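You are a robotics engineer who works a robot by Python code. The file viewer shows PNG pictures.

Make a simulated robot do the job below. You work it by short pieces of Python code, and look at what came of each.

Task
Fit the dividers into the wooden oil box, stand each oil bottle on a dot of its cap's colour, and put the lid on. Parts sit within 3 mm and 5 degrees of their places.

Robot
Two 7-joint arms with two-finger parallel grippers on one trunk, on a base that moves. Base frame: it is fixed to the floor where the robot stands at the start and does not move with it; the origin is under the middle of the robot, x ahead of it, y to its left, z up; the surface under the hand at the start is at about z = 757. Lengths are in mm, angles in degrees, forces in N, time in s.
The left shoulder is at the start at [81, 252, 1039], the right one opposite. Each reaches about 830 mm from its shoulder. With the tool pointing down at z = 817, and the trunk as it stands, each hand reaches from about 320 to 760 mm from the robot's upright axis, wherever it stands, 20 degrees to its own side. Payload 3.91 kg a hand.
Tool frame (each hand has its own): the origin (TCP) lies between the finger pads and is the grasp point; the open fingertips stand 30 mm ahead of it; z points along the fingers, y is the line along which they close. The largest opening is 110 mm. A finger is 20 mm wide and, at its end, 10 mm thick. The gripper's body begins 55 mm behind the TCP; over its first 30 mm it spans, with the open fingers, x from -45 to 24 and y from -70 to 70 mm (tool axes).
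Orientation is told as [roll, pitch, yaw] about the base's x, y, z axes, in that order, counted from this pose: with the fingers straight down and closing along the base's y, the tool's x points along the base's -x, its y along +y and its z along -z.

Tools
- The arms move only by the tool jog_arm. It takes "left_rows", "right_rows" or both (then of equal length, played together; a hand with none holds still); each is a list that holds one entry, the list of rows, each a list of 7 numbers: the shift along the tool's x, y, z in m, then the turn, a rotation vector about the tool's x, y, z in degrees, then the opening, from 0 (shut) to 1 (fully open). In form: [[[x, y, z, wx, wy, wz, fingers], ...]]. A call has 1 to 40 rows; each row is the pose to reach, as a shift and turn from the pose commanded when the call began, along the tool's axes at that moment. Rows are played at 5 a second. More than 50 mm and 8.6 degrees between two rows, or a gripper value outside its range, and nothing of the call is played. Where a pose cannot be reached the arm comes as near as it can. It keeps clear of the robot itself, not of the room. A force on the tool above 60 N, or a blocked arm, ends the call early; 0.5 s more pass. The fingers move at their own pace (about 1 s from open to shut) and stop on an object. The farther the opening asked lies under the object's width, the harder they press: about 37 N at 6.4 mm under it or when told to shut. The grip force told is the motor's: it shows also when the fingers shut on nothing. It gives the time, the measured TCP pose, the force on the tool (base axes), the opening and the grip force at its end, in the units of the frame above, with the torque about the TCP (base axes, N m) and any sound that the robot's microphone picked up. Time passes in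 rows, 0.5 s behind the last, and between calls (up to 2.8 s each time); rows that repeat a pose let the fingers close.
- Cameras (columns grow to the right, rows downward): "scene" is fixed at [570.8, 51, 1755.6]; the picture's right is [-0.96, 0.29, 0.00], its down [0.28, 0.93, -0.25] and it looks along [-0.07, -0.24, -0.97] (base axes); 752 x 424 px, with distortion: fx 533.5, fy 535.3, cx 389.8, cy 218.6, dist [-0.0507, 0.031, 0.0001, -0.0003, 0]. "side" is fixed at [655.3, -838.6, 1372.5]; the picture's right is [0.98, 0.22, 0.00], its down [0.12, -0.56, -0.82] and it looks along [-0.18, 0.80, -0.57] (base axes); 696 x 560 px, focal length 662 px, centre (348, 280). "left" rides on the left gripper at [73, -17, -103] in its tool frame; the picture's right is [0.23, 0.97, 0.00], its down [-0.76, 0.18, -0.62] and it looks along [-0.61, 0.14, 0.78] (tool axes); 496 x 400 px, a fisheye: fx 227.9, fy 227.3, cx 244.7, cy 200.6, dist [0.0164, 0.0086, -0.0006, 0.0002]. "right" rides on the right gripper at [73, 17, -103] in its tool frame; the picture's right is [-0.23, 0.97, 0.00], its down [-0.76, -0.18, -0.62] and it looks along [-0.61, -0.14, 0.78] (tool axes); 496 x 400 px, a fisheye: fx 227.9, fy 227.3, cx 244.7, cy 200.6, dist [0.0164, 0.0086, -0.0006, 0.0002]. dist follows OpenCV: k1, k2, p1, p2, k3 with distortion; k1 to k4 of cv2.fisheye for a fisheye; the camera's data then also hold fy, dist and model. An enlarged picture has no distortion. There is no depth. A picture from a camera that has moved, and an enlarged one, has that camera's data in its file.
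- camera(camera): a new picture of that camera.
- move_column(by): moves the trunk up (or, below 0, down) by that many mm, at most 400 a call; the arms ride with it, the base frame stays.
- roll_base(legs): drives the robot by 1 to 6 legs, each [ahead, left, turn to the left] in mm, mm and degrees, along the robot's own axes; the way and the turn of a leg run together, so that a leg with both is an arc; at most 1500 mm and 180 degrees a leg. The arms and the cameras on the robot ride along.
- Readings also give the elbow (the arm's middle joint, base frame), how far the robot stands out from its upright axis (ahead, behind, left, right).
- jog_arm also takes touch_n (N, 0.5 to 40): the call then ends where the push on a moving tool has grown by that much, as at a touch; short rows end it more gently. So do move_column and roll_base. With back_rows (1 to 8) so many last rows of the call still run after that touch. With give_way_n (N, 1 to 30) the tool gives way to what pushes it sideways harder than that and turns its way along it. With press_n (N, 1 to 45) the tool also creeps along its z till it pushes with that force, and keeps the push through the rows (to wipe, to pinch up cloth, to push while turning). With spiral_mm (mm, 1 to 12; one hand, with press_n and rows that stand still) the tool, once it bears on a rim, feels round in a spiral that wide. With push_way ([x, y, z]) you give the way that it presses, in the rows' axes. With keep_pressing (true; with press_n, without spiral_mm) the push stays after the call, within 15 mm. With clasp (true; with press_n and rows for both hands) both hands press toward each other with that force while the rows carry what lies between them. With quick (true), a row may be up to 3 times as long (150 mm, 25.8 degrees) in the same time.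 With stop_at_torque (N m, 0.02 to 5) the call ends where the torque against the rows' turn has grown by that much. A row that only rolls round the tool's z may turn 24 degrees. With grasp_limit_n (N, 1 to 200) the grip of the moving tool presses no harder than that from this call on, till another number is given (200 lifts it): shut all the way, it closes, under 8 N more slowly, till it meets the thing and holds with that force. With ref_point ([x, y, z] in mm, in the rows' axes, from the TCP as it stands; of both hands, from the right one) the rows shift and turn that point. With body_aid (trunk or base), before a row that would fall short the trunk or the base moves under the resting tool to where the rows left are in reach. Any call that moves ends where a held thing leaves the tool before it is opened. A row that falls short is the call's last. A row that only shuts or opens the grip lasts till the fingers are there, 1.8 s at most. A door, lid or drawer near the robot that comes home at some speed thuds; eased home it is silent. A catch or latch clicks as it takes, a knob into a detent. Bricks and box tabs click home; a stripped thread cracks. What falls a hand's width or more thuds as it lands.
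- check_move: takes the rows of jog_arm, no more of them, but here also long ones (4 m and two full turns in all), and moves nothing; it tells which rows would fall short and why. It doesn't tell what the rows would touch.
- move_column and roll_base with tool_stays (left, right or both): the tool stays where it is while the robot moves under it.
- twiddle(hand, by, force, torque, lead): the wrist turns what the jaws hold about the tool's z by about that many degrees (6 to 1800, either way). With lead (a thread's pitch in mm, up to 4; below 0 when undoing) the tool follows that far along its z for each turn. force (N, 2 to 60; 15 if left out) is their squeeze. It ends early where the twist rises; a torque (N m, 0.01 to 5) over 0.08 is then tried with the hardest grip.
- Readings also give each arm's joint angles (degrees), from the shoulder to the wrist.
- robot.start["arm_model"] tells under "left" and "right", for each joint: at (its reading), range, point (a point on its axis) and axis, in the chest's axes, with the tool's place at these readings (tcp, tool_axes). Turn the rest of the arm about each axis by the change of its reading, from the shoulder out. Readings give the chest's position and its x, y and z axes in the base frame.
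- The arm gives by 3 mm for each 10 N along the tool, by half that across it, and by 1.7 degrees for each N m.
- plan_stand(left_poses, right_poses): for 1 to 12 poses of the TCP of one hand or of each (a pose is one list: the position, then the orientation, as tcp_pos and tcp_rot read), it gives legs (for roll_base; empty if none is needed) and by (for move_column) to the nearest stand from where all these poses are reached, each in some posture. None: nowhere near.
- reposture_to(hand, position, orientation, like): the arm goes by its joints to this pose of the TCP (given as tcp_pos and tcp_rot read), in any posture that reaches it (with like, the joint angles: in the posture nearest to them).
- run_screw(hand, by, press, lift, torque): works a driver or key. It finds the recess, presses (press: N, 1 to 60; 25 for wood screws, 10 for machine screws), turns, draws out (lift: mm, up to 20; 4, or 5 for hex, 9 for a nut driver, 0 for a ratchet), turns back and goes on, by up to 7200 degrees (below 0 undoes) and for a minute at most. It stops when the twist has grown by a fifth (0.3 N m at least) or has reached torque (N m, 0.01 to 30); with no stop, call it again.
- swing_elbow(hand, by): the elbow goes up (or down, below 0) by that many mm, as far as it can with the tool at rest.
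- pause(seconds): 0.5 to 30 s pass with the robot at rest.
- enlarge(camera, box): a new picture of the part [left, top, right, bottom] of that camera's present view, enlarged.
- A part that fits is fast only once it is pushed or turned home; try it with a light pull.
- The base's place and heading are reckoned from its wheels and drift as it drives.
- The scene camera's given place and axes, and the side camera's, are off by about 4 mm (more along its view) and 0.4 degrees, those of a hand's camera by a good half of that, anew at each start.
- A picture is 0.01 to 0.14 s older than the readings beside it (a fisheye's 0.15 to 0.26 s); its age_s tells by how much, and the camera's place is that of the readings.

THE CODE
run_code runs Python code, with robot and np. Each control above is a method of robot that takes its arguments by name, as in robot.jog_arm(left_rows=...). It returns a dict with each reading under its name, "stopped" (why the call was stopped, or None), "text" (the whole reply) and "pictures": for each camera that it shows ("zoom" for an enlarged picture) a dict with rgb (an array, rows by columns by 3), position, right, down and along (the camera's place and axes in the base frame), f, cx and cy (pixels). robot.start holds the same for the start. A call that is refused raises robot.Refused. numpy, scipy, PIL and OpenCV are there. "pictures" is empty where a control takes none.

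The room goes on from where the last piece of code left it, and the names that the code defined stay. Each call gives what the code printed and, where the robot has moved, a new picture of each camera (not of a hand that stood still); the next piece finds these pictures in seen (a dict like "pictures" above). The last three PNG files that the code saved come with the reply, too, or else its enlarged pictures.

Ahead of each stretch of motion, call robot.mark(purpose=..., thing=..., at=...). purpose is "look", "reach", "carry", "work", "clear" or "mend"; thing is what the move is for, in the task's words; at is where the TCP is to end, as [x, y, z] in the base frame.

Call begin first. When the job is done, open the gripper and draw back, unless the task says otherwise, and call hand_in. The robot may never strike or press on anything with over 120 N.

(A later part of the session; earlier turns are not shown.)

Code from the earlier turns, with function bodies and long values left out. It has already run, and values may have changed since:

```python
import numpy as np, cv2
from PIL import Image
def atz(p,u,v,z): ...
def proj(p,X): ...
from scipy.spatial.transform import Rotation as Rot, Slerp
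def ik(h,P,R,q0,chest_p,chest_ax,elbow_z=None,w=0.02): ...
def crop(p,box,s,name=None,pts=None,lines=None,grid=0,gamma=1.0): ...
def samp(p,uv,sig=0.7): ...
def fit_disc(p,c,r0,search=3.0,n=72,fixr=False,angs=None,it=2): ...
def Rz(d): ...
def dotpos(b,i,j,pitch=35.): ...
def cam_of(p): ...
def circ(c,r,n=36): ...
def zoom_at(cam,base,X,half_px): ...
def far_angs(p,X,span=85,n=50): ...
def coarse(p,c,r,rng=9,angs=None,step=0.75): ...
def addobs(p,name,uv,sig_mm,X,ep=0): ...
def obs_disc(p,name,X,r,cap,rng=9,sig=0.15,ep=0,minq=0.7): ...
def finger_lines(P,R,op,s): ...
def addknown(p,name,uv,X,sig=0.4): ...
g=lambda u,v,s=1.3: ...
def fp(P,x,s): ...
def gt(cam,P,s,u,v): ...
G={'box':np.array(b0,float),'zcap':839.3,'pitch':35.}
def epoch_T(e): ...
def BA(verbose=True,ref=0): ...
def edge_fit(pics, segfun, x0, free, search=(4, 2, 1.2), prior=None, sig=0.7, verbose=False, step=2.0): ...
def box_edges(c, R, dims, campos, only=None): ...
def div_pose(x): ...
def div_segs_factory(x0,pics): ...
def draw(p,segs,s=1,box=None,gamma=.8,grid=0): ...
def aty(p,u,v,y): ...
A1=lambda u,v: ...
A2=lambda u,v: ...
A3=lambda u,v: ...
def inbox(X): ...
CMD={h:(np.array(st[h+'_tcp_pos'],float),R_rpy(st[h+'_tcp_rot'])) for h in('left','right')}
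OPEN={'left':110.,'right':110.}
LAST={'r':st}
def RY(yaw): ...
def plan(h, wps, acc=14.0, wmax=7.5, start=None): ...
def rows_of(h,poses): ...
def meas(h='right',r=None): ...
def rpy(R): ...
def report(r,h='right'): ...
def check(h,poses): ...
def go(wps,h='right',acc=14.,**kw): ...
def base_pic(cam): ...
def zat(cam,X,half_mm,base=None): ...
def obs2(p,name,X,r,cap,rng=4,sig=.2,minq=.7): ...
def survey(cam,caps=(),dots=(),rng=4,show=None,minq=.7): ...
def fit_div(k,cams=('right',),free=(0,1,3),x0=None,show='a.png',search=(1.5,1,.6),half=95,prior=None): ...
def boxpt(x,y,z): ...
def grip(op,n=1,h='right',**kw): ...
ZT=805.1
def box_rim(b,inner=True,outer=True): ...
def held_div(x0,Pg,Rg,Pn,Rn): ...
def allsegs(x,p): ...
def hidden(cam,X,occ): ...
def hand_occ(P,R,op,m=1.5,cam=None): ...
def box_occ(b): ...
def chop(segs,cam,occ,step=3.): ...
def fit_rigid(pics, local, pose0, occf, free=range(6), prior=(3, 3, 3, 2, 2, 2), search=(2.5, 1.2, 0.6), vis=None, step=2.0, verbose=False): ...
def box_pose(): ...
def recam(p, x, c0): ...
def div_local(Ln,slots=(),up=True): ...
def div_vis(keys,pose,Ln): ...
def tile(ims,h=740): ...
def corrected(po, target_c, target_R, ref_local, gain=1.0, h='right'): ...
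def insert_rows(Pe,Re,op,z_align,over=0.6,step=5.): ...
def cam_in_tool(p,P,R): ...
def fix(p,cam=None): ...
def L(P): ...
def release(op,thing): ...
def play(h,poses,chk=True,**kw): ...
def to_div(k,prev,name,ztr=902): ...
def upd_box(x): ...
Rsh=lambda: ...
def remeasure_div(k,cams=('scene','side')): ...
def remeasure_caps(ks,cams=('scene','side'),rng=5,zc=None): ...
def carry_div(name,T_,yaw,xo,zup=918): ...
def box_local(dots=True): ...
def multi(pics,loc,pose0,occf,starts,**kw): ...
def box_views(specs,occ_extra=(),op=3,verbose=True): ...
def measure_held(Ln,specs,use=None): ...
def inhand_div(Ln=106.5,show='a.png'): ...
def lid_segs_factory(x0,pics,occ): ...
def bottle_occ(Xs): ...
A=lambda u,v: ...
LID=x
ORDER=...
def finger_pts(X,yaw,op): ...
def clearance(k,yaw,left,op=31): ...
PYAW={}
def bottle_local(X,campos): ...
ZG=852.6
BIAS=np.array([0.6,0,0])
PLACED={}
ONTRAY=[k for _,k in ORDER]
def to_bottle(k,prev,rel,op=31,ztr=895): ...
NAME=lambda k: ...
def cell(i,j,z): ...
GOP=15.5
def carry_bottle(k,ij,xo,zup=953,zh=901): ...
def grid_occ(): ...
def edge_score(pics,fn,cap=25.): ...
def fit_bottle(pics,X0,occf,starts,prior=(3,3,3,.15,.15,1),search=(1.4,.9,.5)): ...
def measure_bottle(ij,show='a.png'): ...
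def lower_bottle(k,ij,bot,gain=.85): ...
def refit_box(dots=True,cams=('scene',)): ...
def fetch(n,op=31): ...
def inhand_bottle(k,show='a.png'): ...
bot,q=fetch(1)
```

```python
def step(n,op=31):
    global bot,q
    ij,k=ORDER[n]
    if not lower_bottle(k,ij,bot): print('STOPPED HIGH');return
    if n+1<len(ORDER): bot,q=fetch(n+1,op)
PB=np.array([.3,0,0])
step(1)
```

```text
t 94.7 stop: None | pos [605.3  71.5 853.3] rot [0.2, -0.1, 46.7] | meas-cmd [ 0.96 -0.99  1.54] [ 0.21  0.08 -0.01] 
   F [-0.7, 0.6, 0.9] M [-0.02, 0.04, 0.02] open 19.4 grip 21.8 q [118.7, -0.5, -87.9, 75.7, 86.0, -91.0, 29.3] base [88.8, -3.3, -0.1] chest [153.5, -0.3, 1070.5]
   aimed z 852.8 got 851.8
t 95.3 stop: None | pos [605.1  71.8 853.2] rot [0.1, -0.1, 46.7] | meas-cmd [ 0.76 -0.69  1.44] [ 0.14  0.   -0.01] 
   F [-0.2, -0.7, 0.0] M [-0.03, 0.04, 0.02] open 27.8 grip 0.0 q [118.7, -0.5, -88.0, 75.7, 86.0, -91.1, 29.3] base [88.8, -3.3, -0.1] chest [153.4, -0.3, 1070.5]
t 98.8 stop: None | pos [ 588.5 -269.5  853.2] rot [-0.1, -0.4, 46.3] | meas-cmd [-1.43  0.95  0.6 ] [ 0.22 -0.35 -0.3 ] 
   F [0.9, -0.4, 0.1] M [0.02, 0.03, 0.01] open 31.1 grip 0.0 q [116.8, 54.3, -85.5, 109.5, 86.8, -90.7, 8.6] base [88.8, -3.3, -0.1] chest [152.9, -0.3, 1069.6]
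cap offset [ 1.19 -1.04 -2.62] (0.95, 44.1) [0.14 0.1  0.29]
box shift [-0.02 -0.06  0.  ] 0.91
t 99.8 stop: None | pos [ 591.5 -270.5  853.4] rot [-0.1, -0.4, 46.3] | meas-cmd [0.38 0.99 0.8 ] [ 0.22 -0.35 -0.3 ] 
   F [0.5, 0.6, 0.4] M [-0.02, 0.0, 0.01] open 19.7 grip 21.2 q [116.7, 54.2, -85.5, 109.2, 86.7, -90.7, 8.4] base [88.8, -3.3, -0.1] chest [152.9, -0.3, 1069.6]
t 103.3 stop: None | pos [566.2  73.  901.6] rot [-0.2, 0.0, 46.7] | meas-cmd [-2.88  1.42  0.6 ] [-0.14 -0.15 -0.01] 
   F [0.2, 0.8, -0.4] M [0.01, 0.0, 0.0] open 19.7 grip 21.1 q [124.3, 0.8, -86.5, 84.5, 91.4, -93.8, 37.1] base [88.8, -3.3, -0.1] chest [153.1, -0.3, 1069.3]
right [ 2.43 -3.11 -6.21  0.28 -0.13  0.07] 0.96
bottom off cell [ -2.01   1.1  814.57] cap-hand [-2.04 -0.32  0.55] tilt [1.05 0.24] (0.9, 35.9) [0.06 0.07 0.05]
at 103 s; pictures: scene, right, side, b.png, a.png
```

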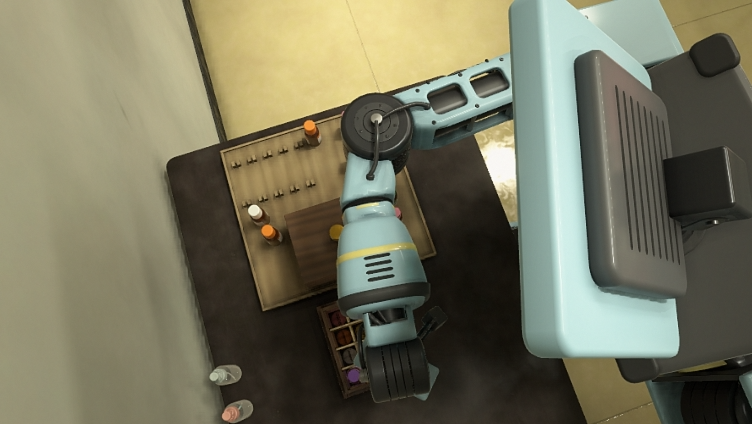

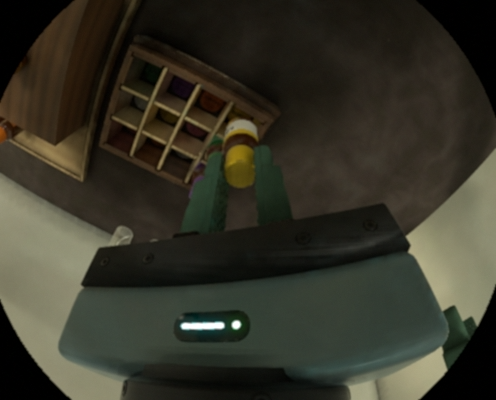

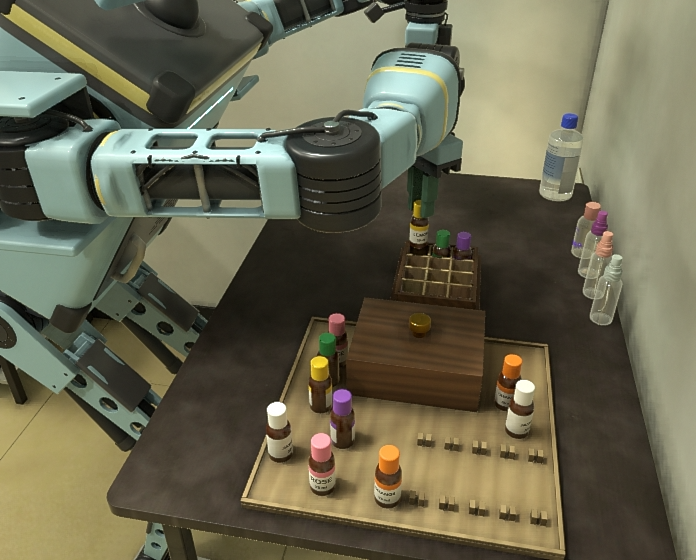

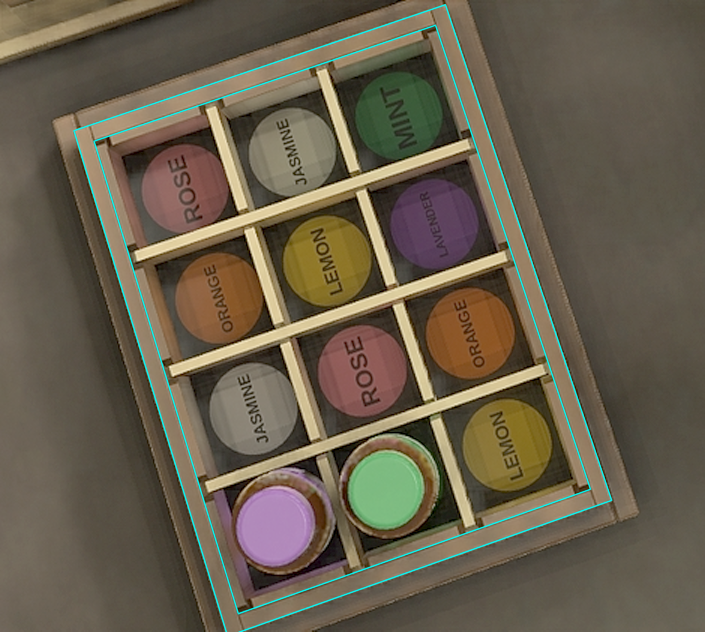

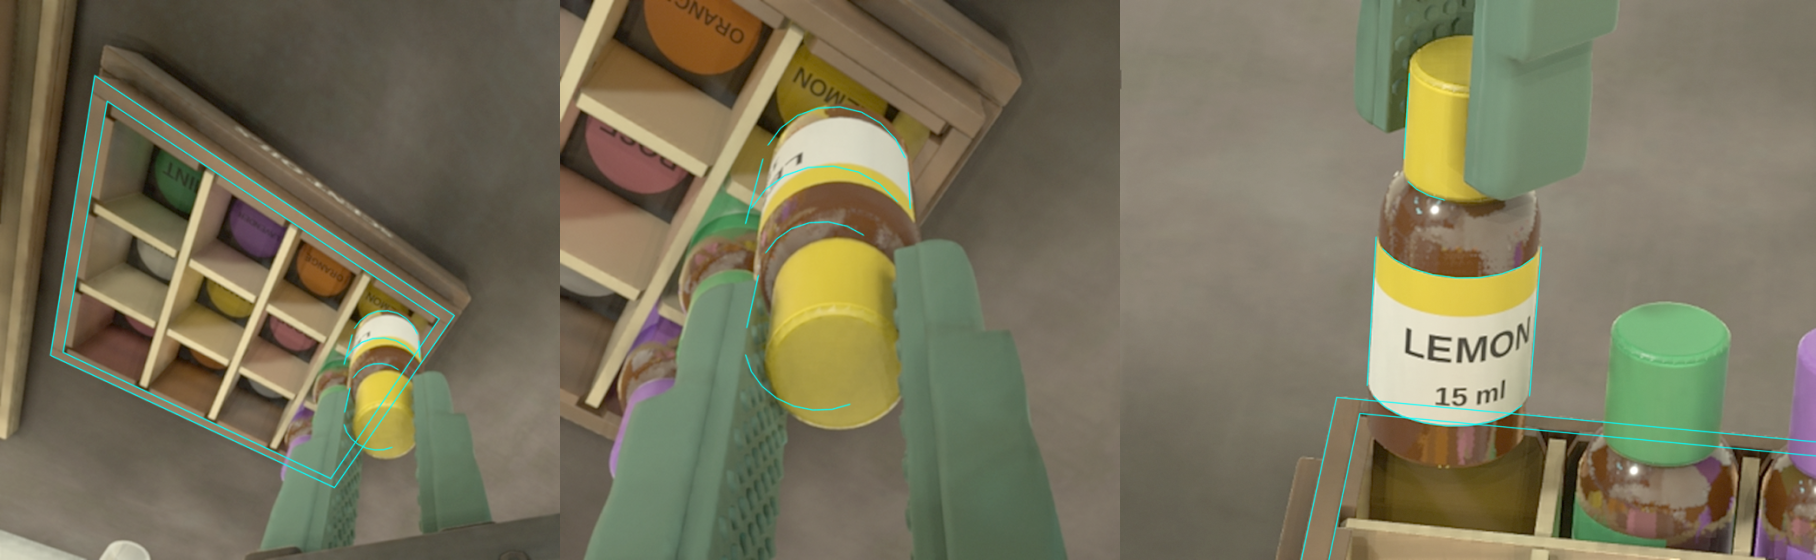

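```python
def grid_local():
    S=[];z=803.3-ZT
    ys=[-68,-34.9,0,34.9,68];xs=[-50.5,-17.45,17.45,50.5]
    for x in(-17.45,17.45):
        for s in(-1.5,1.5):
            for a,b in zip(ys[:-1],ys[1:]): S.append([[x+s,a+4.5,z],[x+s,b-4.5,z]])
    for y in(-34.9,0,34.9):
        for s in(-1.5,1.5): S.append([[-50,y+s,z],[50,y+s,z]])
    return S
def grid_occ2(): return [(boxpt(s*17.45,0,783.5),Rz(G['box'][3]),[2.6,143,38]) for s in(-1,1)]+[(boxpt(0,y,783.5),Rsh(),[108,2.6,38][1::-1]+[38]) for y in(34.9,0,-34.9)]
def locate_cam(p,extra,op,guess):
    Pn,Rn=CMD['right'];occf=lambda p:hand_occ(Pn,Rn,op,cam=p['cam'])+box_occ(G['box'])+grid_occ2()+list(extra)
    best=None;loc=box_local()+grid_local();c0,R0=box_pose()
    for s in [(a,b,c) for a in(-1.7,0,1.7) for b in(-1.7,0,1.7) for c in(-2,)]+[(0,0,0),(0,0,-4)]:
        s=np.array(s,float)+guess
        po,x,q,sd,fn=fit_rigid([p],loc,(c0+s,R0),occf,prior=(1,1,1,.06,.06,.15),search=(1.3,.8,.5),step=2.5)
        sc=edge_score([p],fn)
        if best is None or sc>best[0]: best=(sc,x+np.r_[s,0,0,0],q,fn)
    print('cam',best[1],best[2],round(best[0],1));return recam(p,best[1],c0),best[3](p),best[1]
def measure_bottle(ij,show='a.png'):
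    Pn,Rn=CMD['right'];X=np.array([Pn[0],Pn[1],Pn[2]-ZG+839.6]);pl=bottle_occ(PLACED.values());dm=meas()[0]-Pn
    p0=fix(zat('right',boxpt(0,0,805)*.5+cell(*ij,815)*.5,95))
    p,segs,xc=locate_cam(p0,pl+bottle_occ([X]),21,-dm*[.6,.6,0])
    z=fix(zat('right',X-[0,0,25],42))
    ci,_,qi,_,_=fit_bottle([z],X-[0,0,2.5],lambda p:hand_occ(Pn,Rn,20,m=1,cam='right'),[(a*.7,a*.7,c) for a in(-1.5,0,1.5) for c in(-1.5,1.5)])
    for kk in('position','right','down','along'): z[kk]=p[kk]
    X1=Rot.from_rotvec(np.radians(xc[3:])).as_matrix().T@(ci-box_pose()[0]-xc[:3])+box_pose()[0]
    sd_=fix(zat('side',X-[0,0,42],62));U=[z,sd_];sh=X1-ci
    u=(X1-z['position']);u/=np.linalg.norm(u)
    c,Rb,q,sd,fn=fit_bottle(U,X1,lambda p:hand_occ(Pn+sh,Rn,20,m=1,cam=p['cam'])+pl,[u*t for t in(-4,-2.5,-1.2,0,1.2,2.5,4)])
    bot=c+Rb@[0,0,-74];e=inbox(bot)-inbox(cell(*ij,0));print('in hand',ci-X,qi,'hand cam only',inbox(X1)-inbox(cell(*ij,74)),'\nbottom off cell',e,'tilt',np.degrees(Rot.from_matrix(Rb).as_rotvec())[:2],q)
    if show: Image.fromarray(tile([draw(p0,segs,1.3,gamma=.6),draw(z,list(fn(z)),1.3,gamma=.6),draw(sd_,list(fn(sd_))+box_rim(G['box']),1.3,gamma=.6)],640)).save(show)
    return bot,q
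bot,q=measure_bottle(ORDER[2][0])
```

```text
cam [ 3.11 -3.23 -6.4   0.31  0.4  -0.16] 0.89 44.2
in hand [ 0.02 -0.41 -3.  ] (0.92, 43.9) hand cam only [ -3.44   3.27 816.83] 
bottom off cell [ -2.     3.05 812.84] tilt [-0.72  0.12] (0.82, 42.8)
at 103 s; pictures: none, as the robot has not moved
```

```python
im=Image.open('a.png');print(im.size);im.resize((int(im.size[0]*.9),int(im.size[1]*.9))).save('b.png')
Xb=bot+[0,0,74];pl_=fix(zat('left',Xb-[0,0,55],75))
pl2,segs,xc=locate_cam(pl_,bottle_occ(PLACED.values())+bottle_occ([Xb]),21,np.array([0,0,2.]))
Image.fromarray(tile([draw(pl_,segs,1.5,gamma=.6),draw(pl2,np.array(bottle_local(Xb,pl2['position']))+Xb,1.5,gamma=.6)],800)).save('c.png')
print(LAST['r']['left_tcp_pos'],CMD['left'][0])
```

```text
(2075, 640)
cam [ 0.85 -1.67 -0.46  0.85 -0.79  0.31] 0.92 23.4
[532.0, 290.7, 1004.5] [ 533.3  289.2 1005.2]
at 103 s; pictures: b.png, c.png
```

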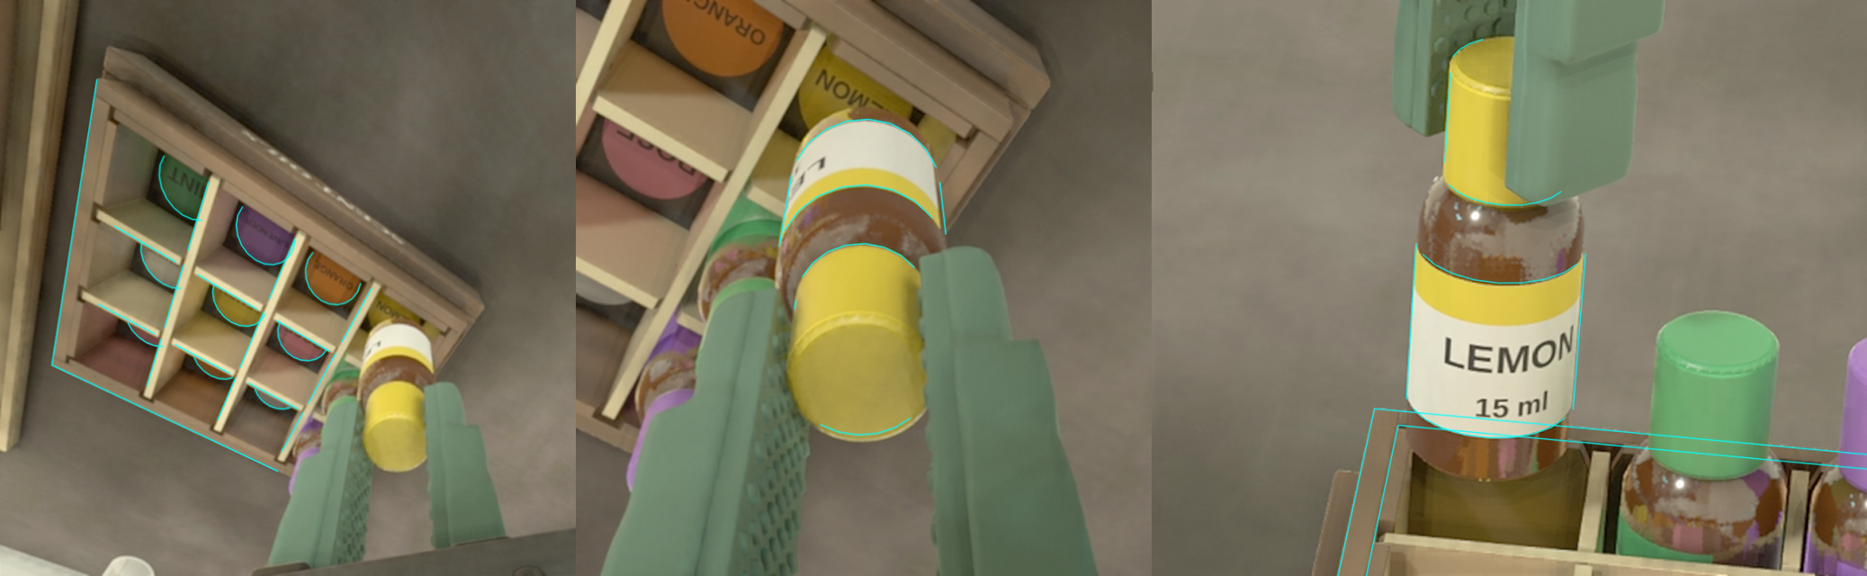

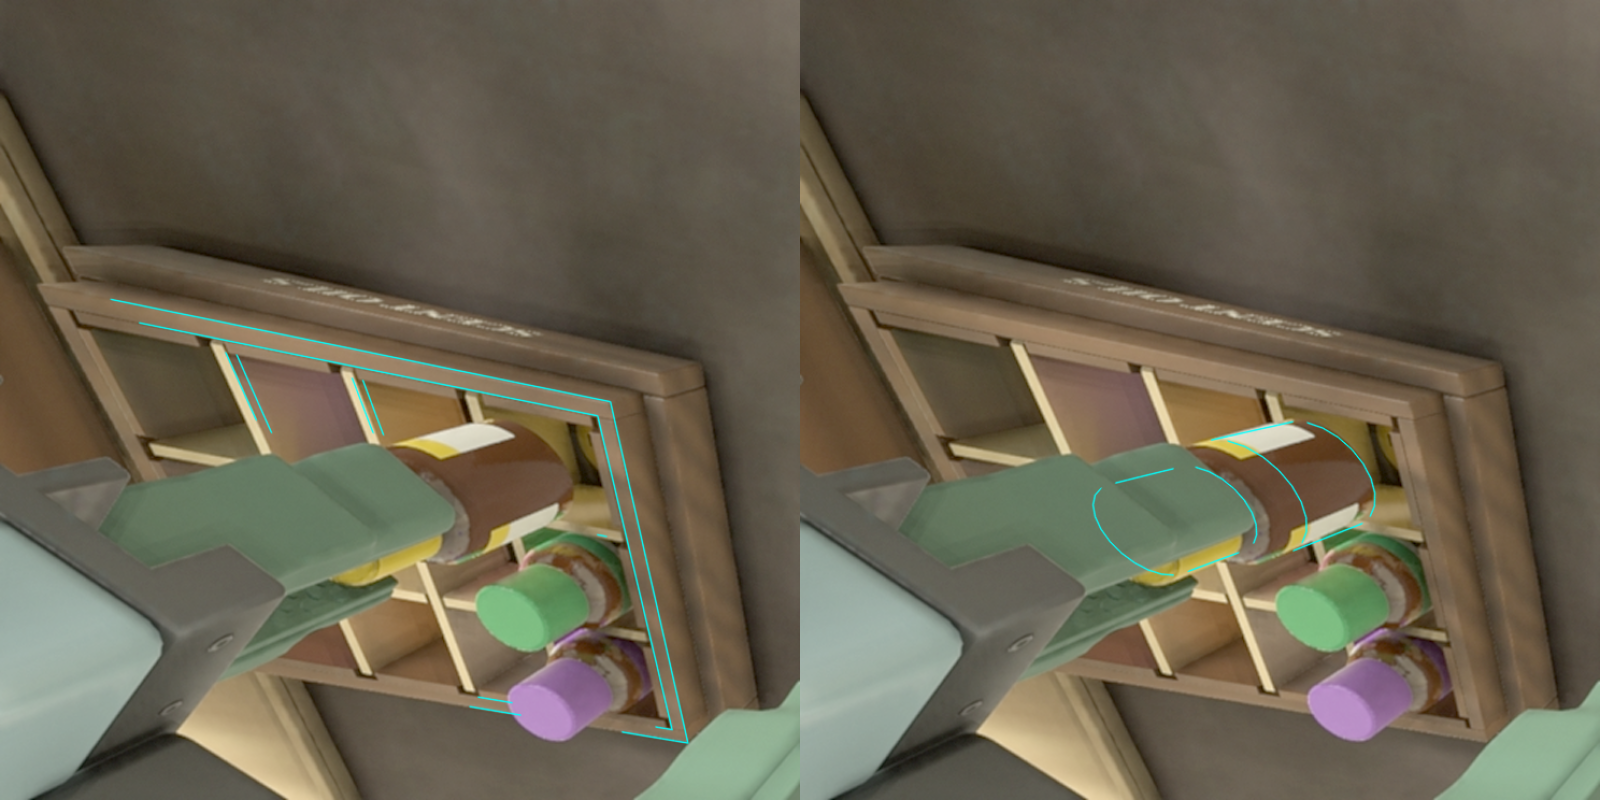

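```python
def shiftcam(p,d):
    q=dict(p);q['position']=p['position']+d;return q
def locate_cam(p,extra,op,guess):
    Pn,Rn=CMD['right'];best=None;loc=box_local()+grid_local();c0,R0=box_pose()
    for s in [(a,b,-1.5) for a in(-1.7,0,1.7) for b in(-1.7,0,1.7)]+[(0,0,.5),(0,0,-3.5)]:
        s=np.array(s,float)+guess;ps=shiftcam(p,-s)
        occf=lambda p:hand_occ(Pn-s,Rn,op,cam=p['cam'])+box_occ(G['box'])+grid_occ2()+list(extra)
        po,x,q,sd,fn=fit_rigid([ps],loc,(c0,R0),occf,prior=(1,1,1,.06,.06,.15),search=(1.3,.8,.5),step=2.5)
        sc=edge_score([ps],fn)
        if best is None or sc>best[0]: best=(sc,x+np.r_[s,0,0,0],q,np.array(fn(ps))+s)
    print('cam',best[1],best[2],round(best[0],1));return recam(p,best[1],c0),best[3],best[1]
_tile=tile
def tile(ims,h=740):
    t=_tile(ims,h)
    if t.shape[1]>1900: t=cv2.resize(t,(1900,int(t.shape[0]*1900/t.shape[1])),interpolation=cv2.INTER_AREA)
    return t
r=robot.pause(seconds=0.5);LAST['r']=r;report(r)
bot,q=measure_bottle(ORDER[2][0])
```

```text
t 103.8 stop: None | pos [566.1  73.  902. ] rot [-0.2, 0.0, 46.7] | meas-cmd [-2.98  1.42  1.  ] [-0.14 -0.15 -0.01] 
   F [-0.2, -0.4, -0.1] M [0.0, 0.01, -0.01] open 19.7 grip 21.7 q [124.3, 0.8, -86.5, 84.5, 91.5, -93.8, 37.1] base [88.8, -3.3, -0.1] chest [153.0, -0.3, 1069.3]
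cam [ 2.02 -1.89 -2.53  0.21 -0.27  0.02] 0.87 37.6
in hand [ 0.1  -0.38 -3.16] (0.9, 44.0) hand cam only [ -1.16   1.85 813.36] 
bottom off cell [ -1.99   1.38 814.41] tilt [-0.13  0.1 ] (0.78, 45.0)
at 104 s; pictures: scene, side, a.png
```

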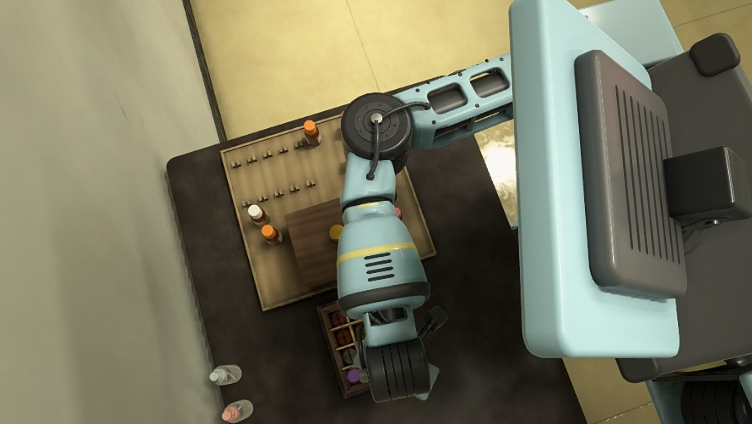

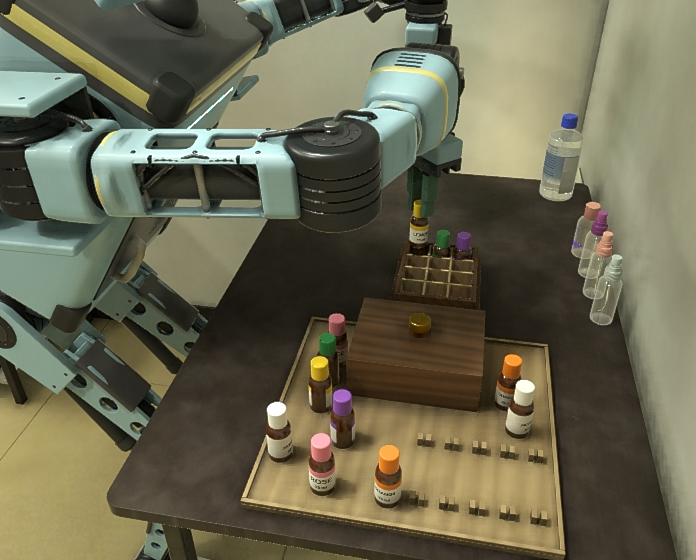

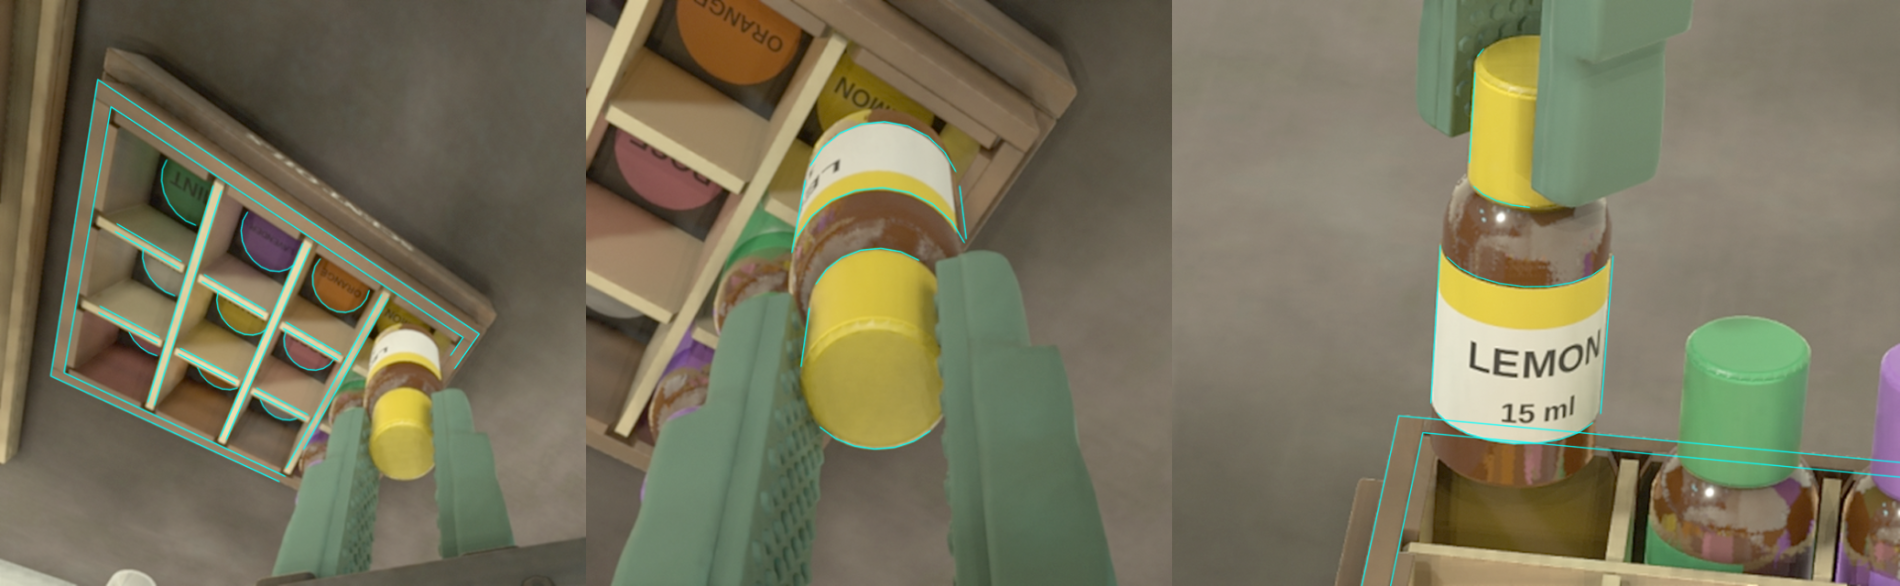

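```python
def ease_end(ps):
    a,b=ps[-2],ps[-1]
    return ps[:-1]+[(b[0]+(a[0]-b[0])*.25,b[1],b[2]),b]
def to_bottle(k,prev,rel,op=31,ztr=895):
    P,R=CMD['right'];X=G['X'][k]+BIAS;o=OPEN['right'];OPEN['right']=rel
    ps=ease_end(plan('right',[dict(p=[P[0],P[1],ztr],r=22,v=30),dict(p=[X[0],X[1],ztr],yaw=PYAW[k],r=22,op=op),dict(p=[X[0],X[1],ZG],v=16)],acc=10));OPEN['right']=o
    t=check('right',ps);assert t.startswith('every'),t
    release(rel,prev)
    robot.mark(purpose='reach',thing=NAME(k),at=L(ps[-1][0]));return play('right',ps,chk=False)
def carry_bottle(k,ij,xo,zup=953,zh=900):
    P,R=CMD['right'];P=P+[xo[0],xo[1],0];T_=cell(*ij,zh)+PB
    CM=CMD['right'];o=OPEN['right'];CMD['right']=(P,R);OPEN['right']=GOP
    ps=ease_end(plan('right',[dict(p=[P[0],P[1],zup],r=22,v=35),dict(p=[T_[0],T_[1],zup],yaw=45+G['box'][3],r=22),dict(p=T_,v=15)],acc=10))
    CMD['right']=CM;OPEN['right']=o
    t=check('right',ps);assert t.startswith('every'),t
    robot.mark(purpose='reach',thing=NAME(k),at=L(P))
    r=play('right',[(P,R,27.),(P,R,GOP),(P,R,GOP)],chk=False)
    assert 17<r['right_opening']<23 and r['right_gripper_force']>12
    robot.mark(purpose='carry',thing=NAME(k),at=L(T_));ONTRAY.remove(k)
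    return play('right',ps,chk=False)
PB=np.array([.7,-.2,0]);BIAS=np.array([1.2,-.2,0])
step(2)
```

```text
t 107.0 stop: stopped in row 12 (right hand): the force on the tool changed by as much as was asked; the commanded pose now lies on the row's line, as far along as the tool got | pos [569.6  71.2 853. ] rot [-0.2, -0.1, 46.7] | meas-cmd [-1.2   0.74  2.41] [-0.06 -0.21 -0.01] 
   F [0.2, 0.0, 0.0] M [0.03, 0.01, 0.01] open 19.7 grip 21.3 q [119.7, 1.4, -89.3, 84.6, 87.1, -90.4, 36.4] base [88.8, -3.3, -0.1] chest [152.9, -0.3, 1069.3]
   CMD now [570.8   70.46 853.  ]
   aimed z 851.6 got 853.0
t 107.5 stop: None | pos [569.6  71.1 853. ] rot [-0.2, -0.1, 46.7] | meas-cmd [-1.2   0.64  0.  ] [-0.06 -0.21 -0.01] 
   F [0.1, -0.4, -1.1] M [-0.02, 0.0, -0.01] open 27.8 grip 0.1 q [119.7, 1.5, -89.3, 84.7, 87.1, -90.4, 36.5] base [88.8, -3.3, -0.1] chest [153.0, -0.3, 1069.3]
t 111.3 stop: None | pos [ 732.4 -254.9  853.4] rot [0.1, -0.2, 56.8] | meas-cmd [ 1.17 -2.8   0.8 ] [ 0.22 -0.03  0.2 ] 
   F [-0.5, 0.1, 0.2] M [0.01, 0.02, -0.01] open 30.5 grip 0.0 q [119.0, 33.0, -87.1, 68.7, 87.1, -89.8, -21.1] base [88.8, -3.3, -0.1] chest [152.4, 0.4, 1070.9]
cap offset [-0.29  0.93 -1.34] (0.99, 43.1) [0.14 0.13 0.28]
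box shift [0.03 0.04 0.01] 0.9
t 112.5 stop: None | pos [ 731.1 -251.4  851.6] rot [0.1, -0.1, 56.8] | meas-cmd [ 0.16 -0.23 -1.  ] [0.14 0.03 0.2 ] 
   F [0.8, 0.2, -0.1] M [0.04, 0.03, 0.01] open 19.8 grip 21.8 q [119.0, 32.9, -87.0, 69.0, 87.0, -89.9, -20.9] base [88.8, -3.3, -0.1] chest [152.3, 0.3, 1070.9]
t 116.4 stop: None | pos [640.9  39.9 900. ] rot [-0.1, 0.0, 46.7] | meas-cmd [0.58 1.28 0.  ] [-0.07 -0.07 -0.01] 
   F [1.1, 0.3, -0.5] M [-0.01, 0.0, 0.01] open 19.8 grip 21.2 q [123.3, 2.2, -86.5, 71.4, 89.8, -93.7, 22.4] base [88.8, -3.3, -0.1] chest [153.7, -0.9, 1072.4]
cam [ 0.02 -1.25 -1.92 -0.1   0.39 -0.03] 0.83 36.4
in hand [ 0.29 -0.13 -1.79] (0.93, 44.2) hand cam only [  0.42   0.77 813.4 ] 
bottom off cell [  1.31   1.68 812.18] tilt [0.39 0.35] (0.85, 46.5)
at 116 s; pictures: scene, right, side, b.png, a.png
```

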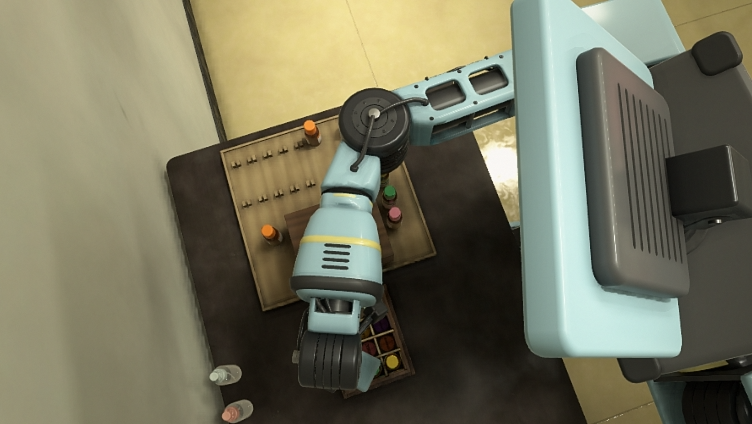

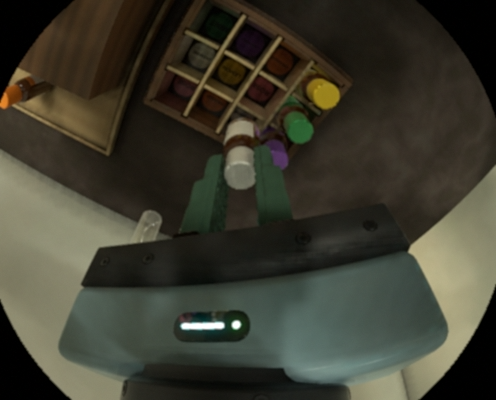

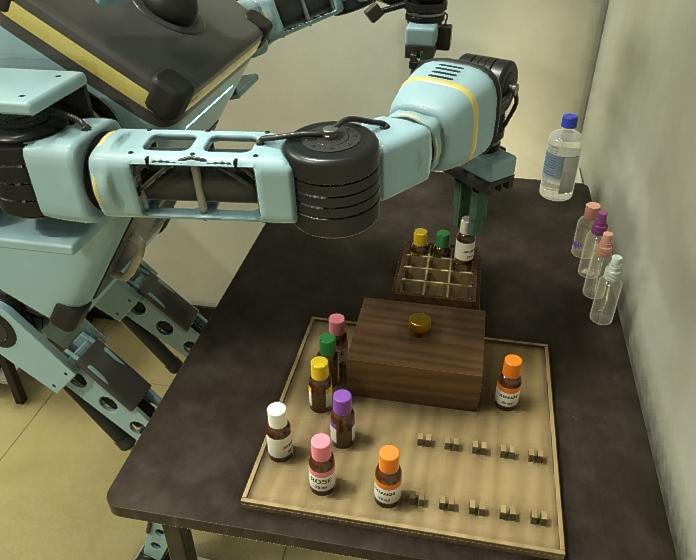

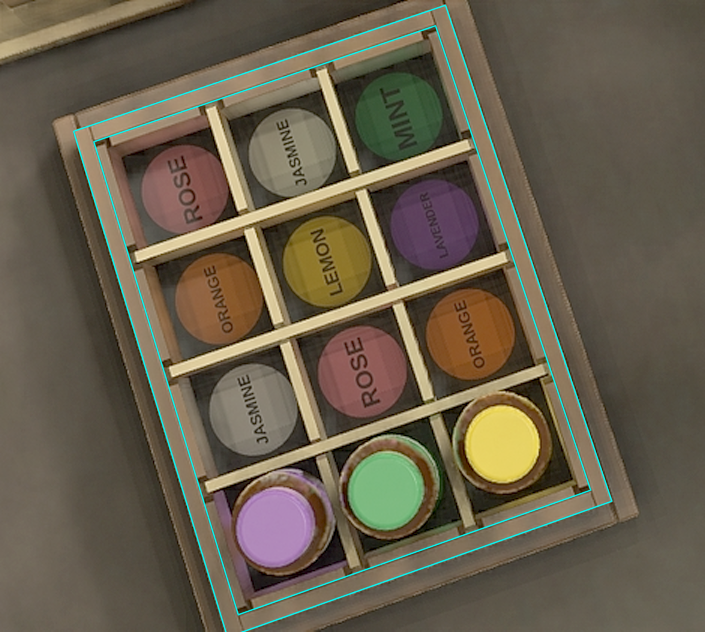

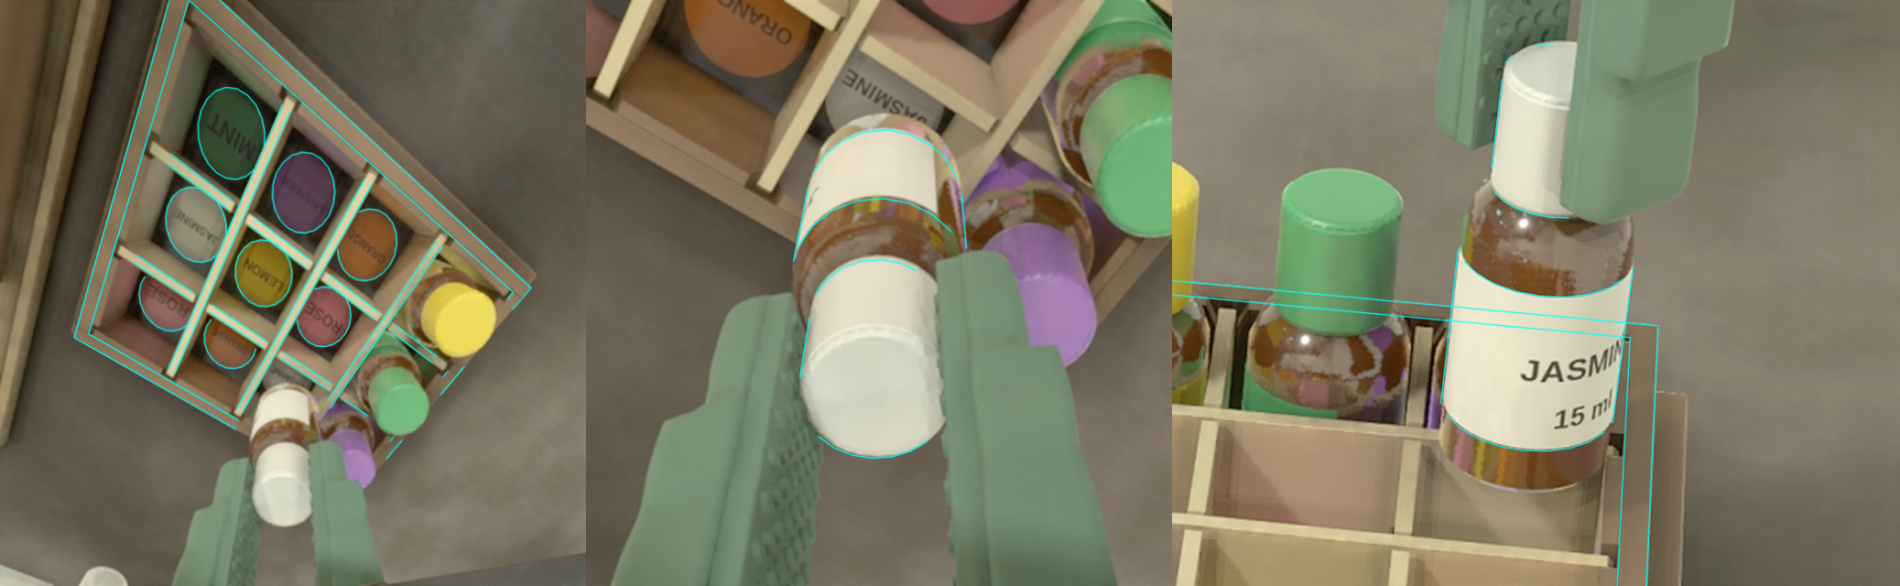

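```python
def placed_offsets(cams=('scene',),ks=None,verbose=True):
    B={c:base_pic(c) for c in cams};out={}
    for k in (ks or PLACED):
        X=PLACED[k];ij=[a for a,b in ORDER if b==k][0];X=cell(*ij,839.0)
        for c in cams:
            p=fix(zat(c,X,60,B[c]));an=far_angs(p,X,100) if c!='scene' else None
            o=fit_disc(p,coarse(p,X,10.4,3,an,step=.5),10.4,1.2,angs=an,it=3,fixr=True)
            if o is not None and o[2]>.6: out[k,c]=(inbox(o[0])-inbox(X))[:2]
    if verbose: print({k:v.round(1).tolist() for k,v in out.items()})
    return out
_=placed_offsets(('scene','side'))
```

```text
{('green2', 'side'): [1.4, 0.3], ('yellow2', 'scene'): [1.2, -2.3], ('yellow2', 'side'): [1.1, -1.2]}
at 116 s; pictures: 559_zoom.png, 560_zoom.png, 561_zoom.png
```

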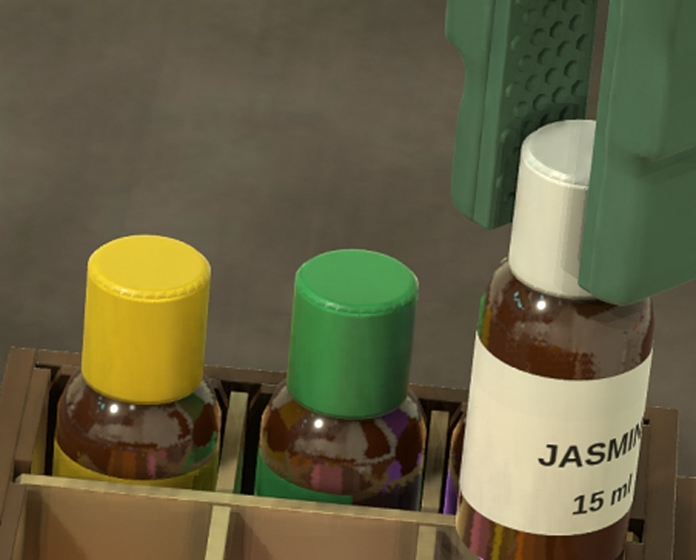

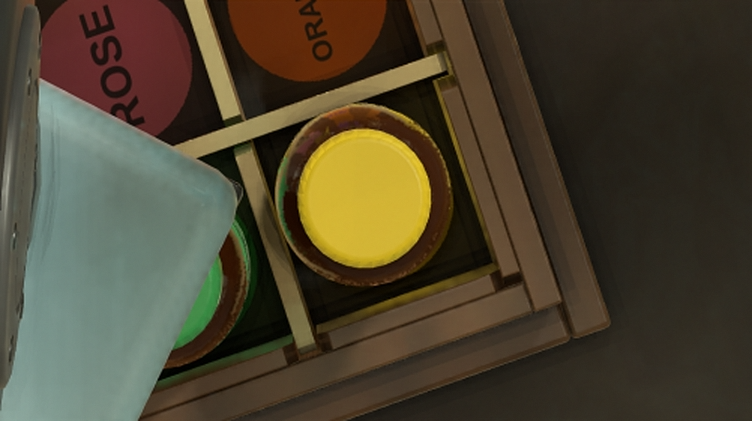

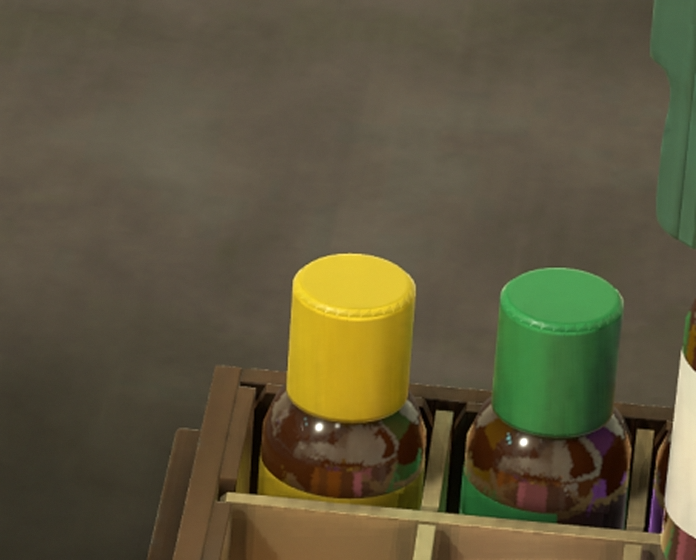

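```python
ps_=fix(zat('scene',boxpt(0,0,795),170))
for k,ij,(u,v) in(('purple',(2,3),(273,528)),('green',(1,3),(386,490)),('yellow',(0,3),(502,443))):
    print(k,(inbox(atz(ps_,150+(u+.5)/1.5-.5,(v+.5)/1.5-.5,839.3))-inbox(cell(*ij,0)))[:2])
ij,k=ORDER[3]
ok=lower_bottle(k,ij,bot+[.5,-.8,0],gain=.8)
def measure_low(k,ij):
    X=PLACED.pop(k,None);b,q=measure_bottle(ij)
    if X is not None: PLACED[k]=X
    return b,q
b2,q=measure_low(k,ij)
```

```text
purple [-0.56 -1.39]
green [ 1.2  -0.96]
yellow [ 1.17 -2.56]
t 119.3 stop: None | pos [640.3  38.9 852.9] rot [-0.2, 0.1, 46.7] | meas-cmd [1.38 1.01 1.08] [-0.21 -0.08 -0.01] 
   F [-0.9, -1.2, 1.8] M [-0.07, 0.01, -0.02] open 19.8 grip 21.5 q [118.9, 2.7, -88.4, 72.2, 86.2, -90.4, 22.7] base [88.8, -3.3, -0.1] chest [153.4, -1.1, 1072.4]
   aimed z 852.8 got 851.8
cam [-0.72  0.84 -2.02 -0.06  0.04 -0.04] 0.81 35.3
in hand [-1.33 -0.95  0.26] (0.92, 32.0) hand cam only [ -1.43  -2.7  767.14] 
bottom off cell [  1.08  -1.47 765.68] tilt [ 0.46 -0.96] (0.86, 31.0)
at 119 s; pictures: scene, right, side, a.png
```

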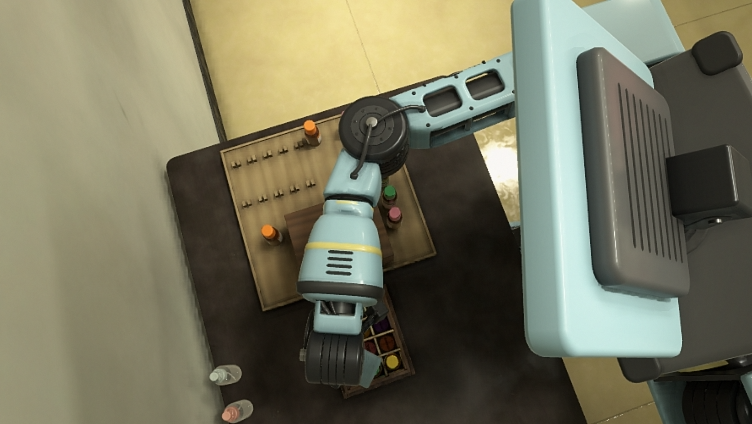

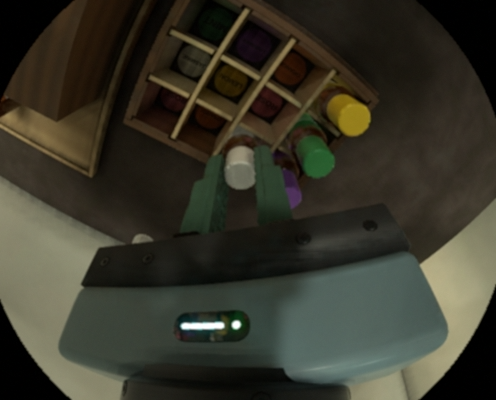

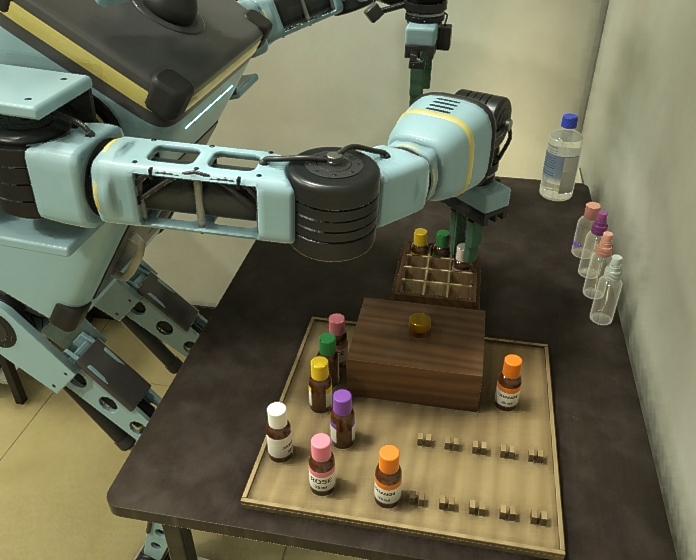

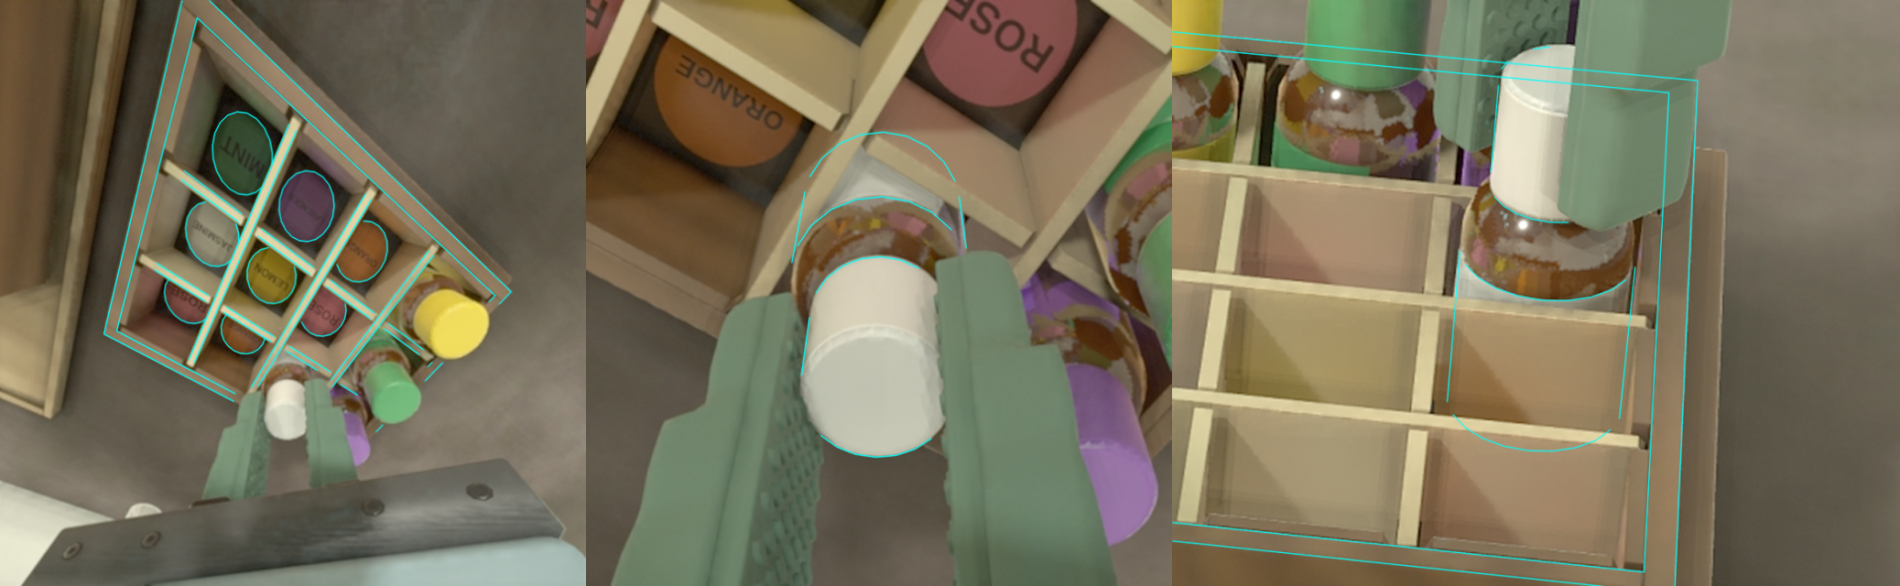

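```python
def measure_low(k,ij,show='c.png'):
    Pn,Rn=CMD['right'];X=np.array([Pn[0],Pn[1],839.0]);pl=bottle_occ(v for o,v in PLACED.items() if o!=k)
    p0=fix(zat('right',boxpt(0,0,805)*.5+cell(*ij,805)*.5,85))
    p,segs,xc=locate_cam(p0,pl+bottle_occ([X]),21,np.array([0,.8,0]))
    z=fix(zat('right',X-[0,0,15],32))
    for kk in('position','right','down','along'): z[kk]=p[kk]
    sh=np.array([-xc[0],-xc[1],0]);sd_=fix(zat('side',X-[0,0,20],50))
    occ=lambda p:hand_occ(Pn+sh,Rn,20,m=1,cam=p['cam'])+pl+grid_occ()+box_occ(G['box'])
    c,Rb,q,sd,fn=fit_bottle([z,sd_],X+sh,occ,[(a,b,c) for a,b in((0,0),(1,1),(-1,-1)) for c in(-1,.5)],prior=(3,3,1,.01,.01))
    e=inbox(c)-inbox(cell(*ij,0));print('LOW: cap off cell',e,q,'vs cmd',(c-X)[:2])
    if show: Image.fromarray(tile([draw(z,list(fn(z)),1.3,gamma=.6),draw(sd_,list(fn(sd_)),1.3,gamma=.6)],500)).save(show)
    return c,q
c,q=measure_low(k,ij)
```

```text
cam [-0.64  0.96 -2.08 -0.07  0.22  0.  ] 0.86 34.3
LOW: cap off cell [  0.04  -2.02 839.75] (0.99, 48.0) vs cmd [ 0.8  -1.08]
at 119 s; pictures: c.png
```

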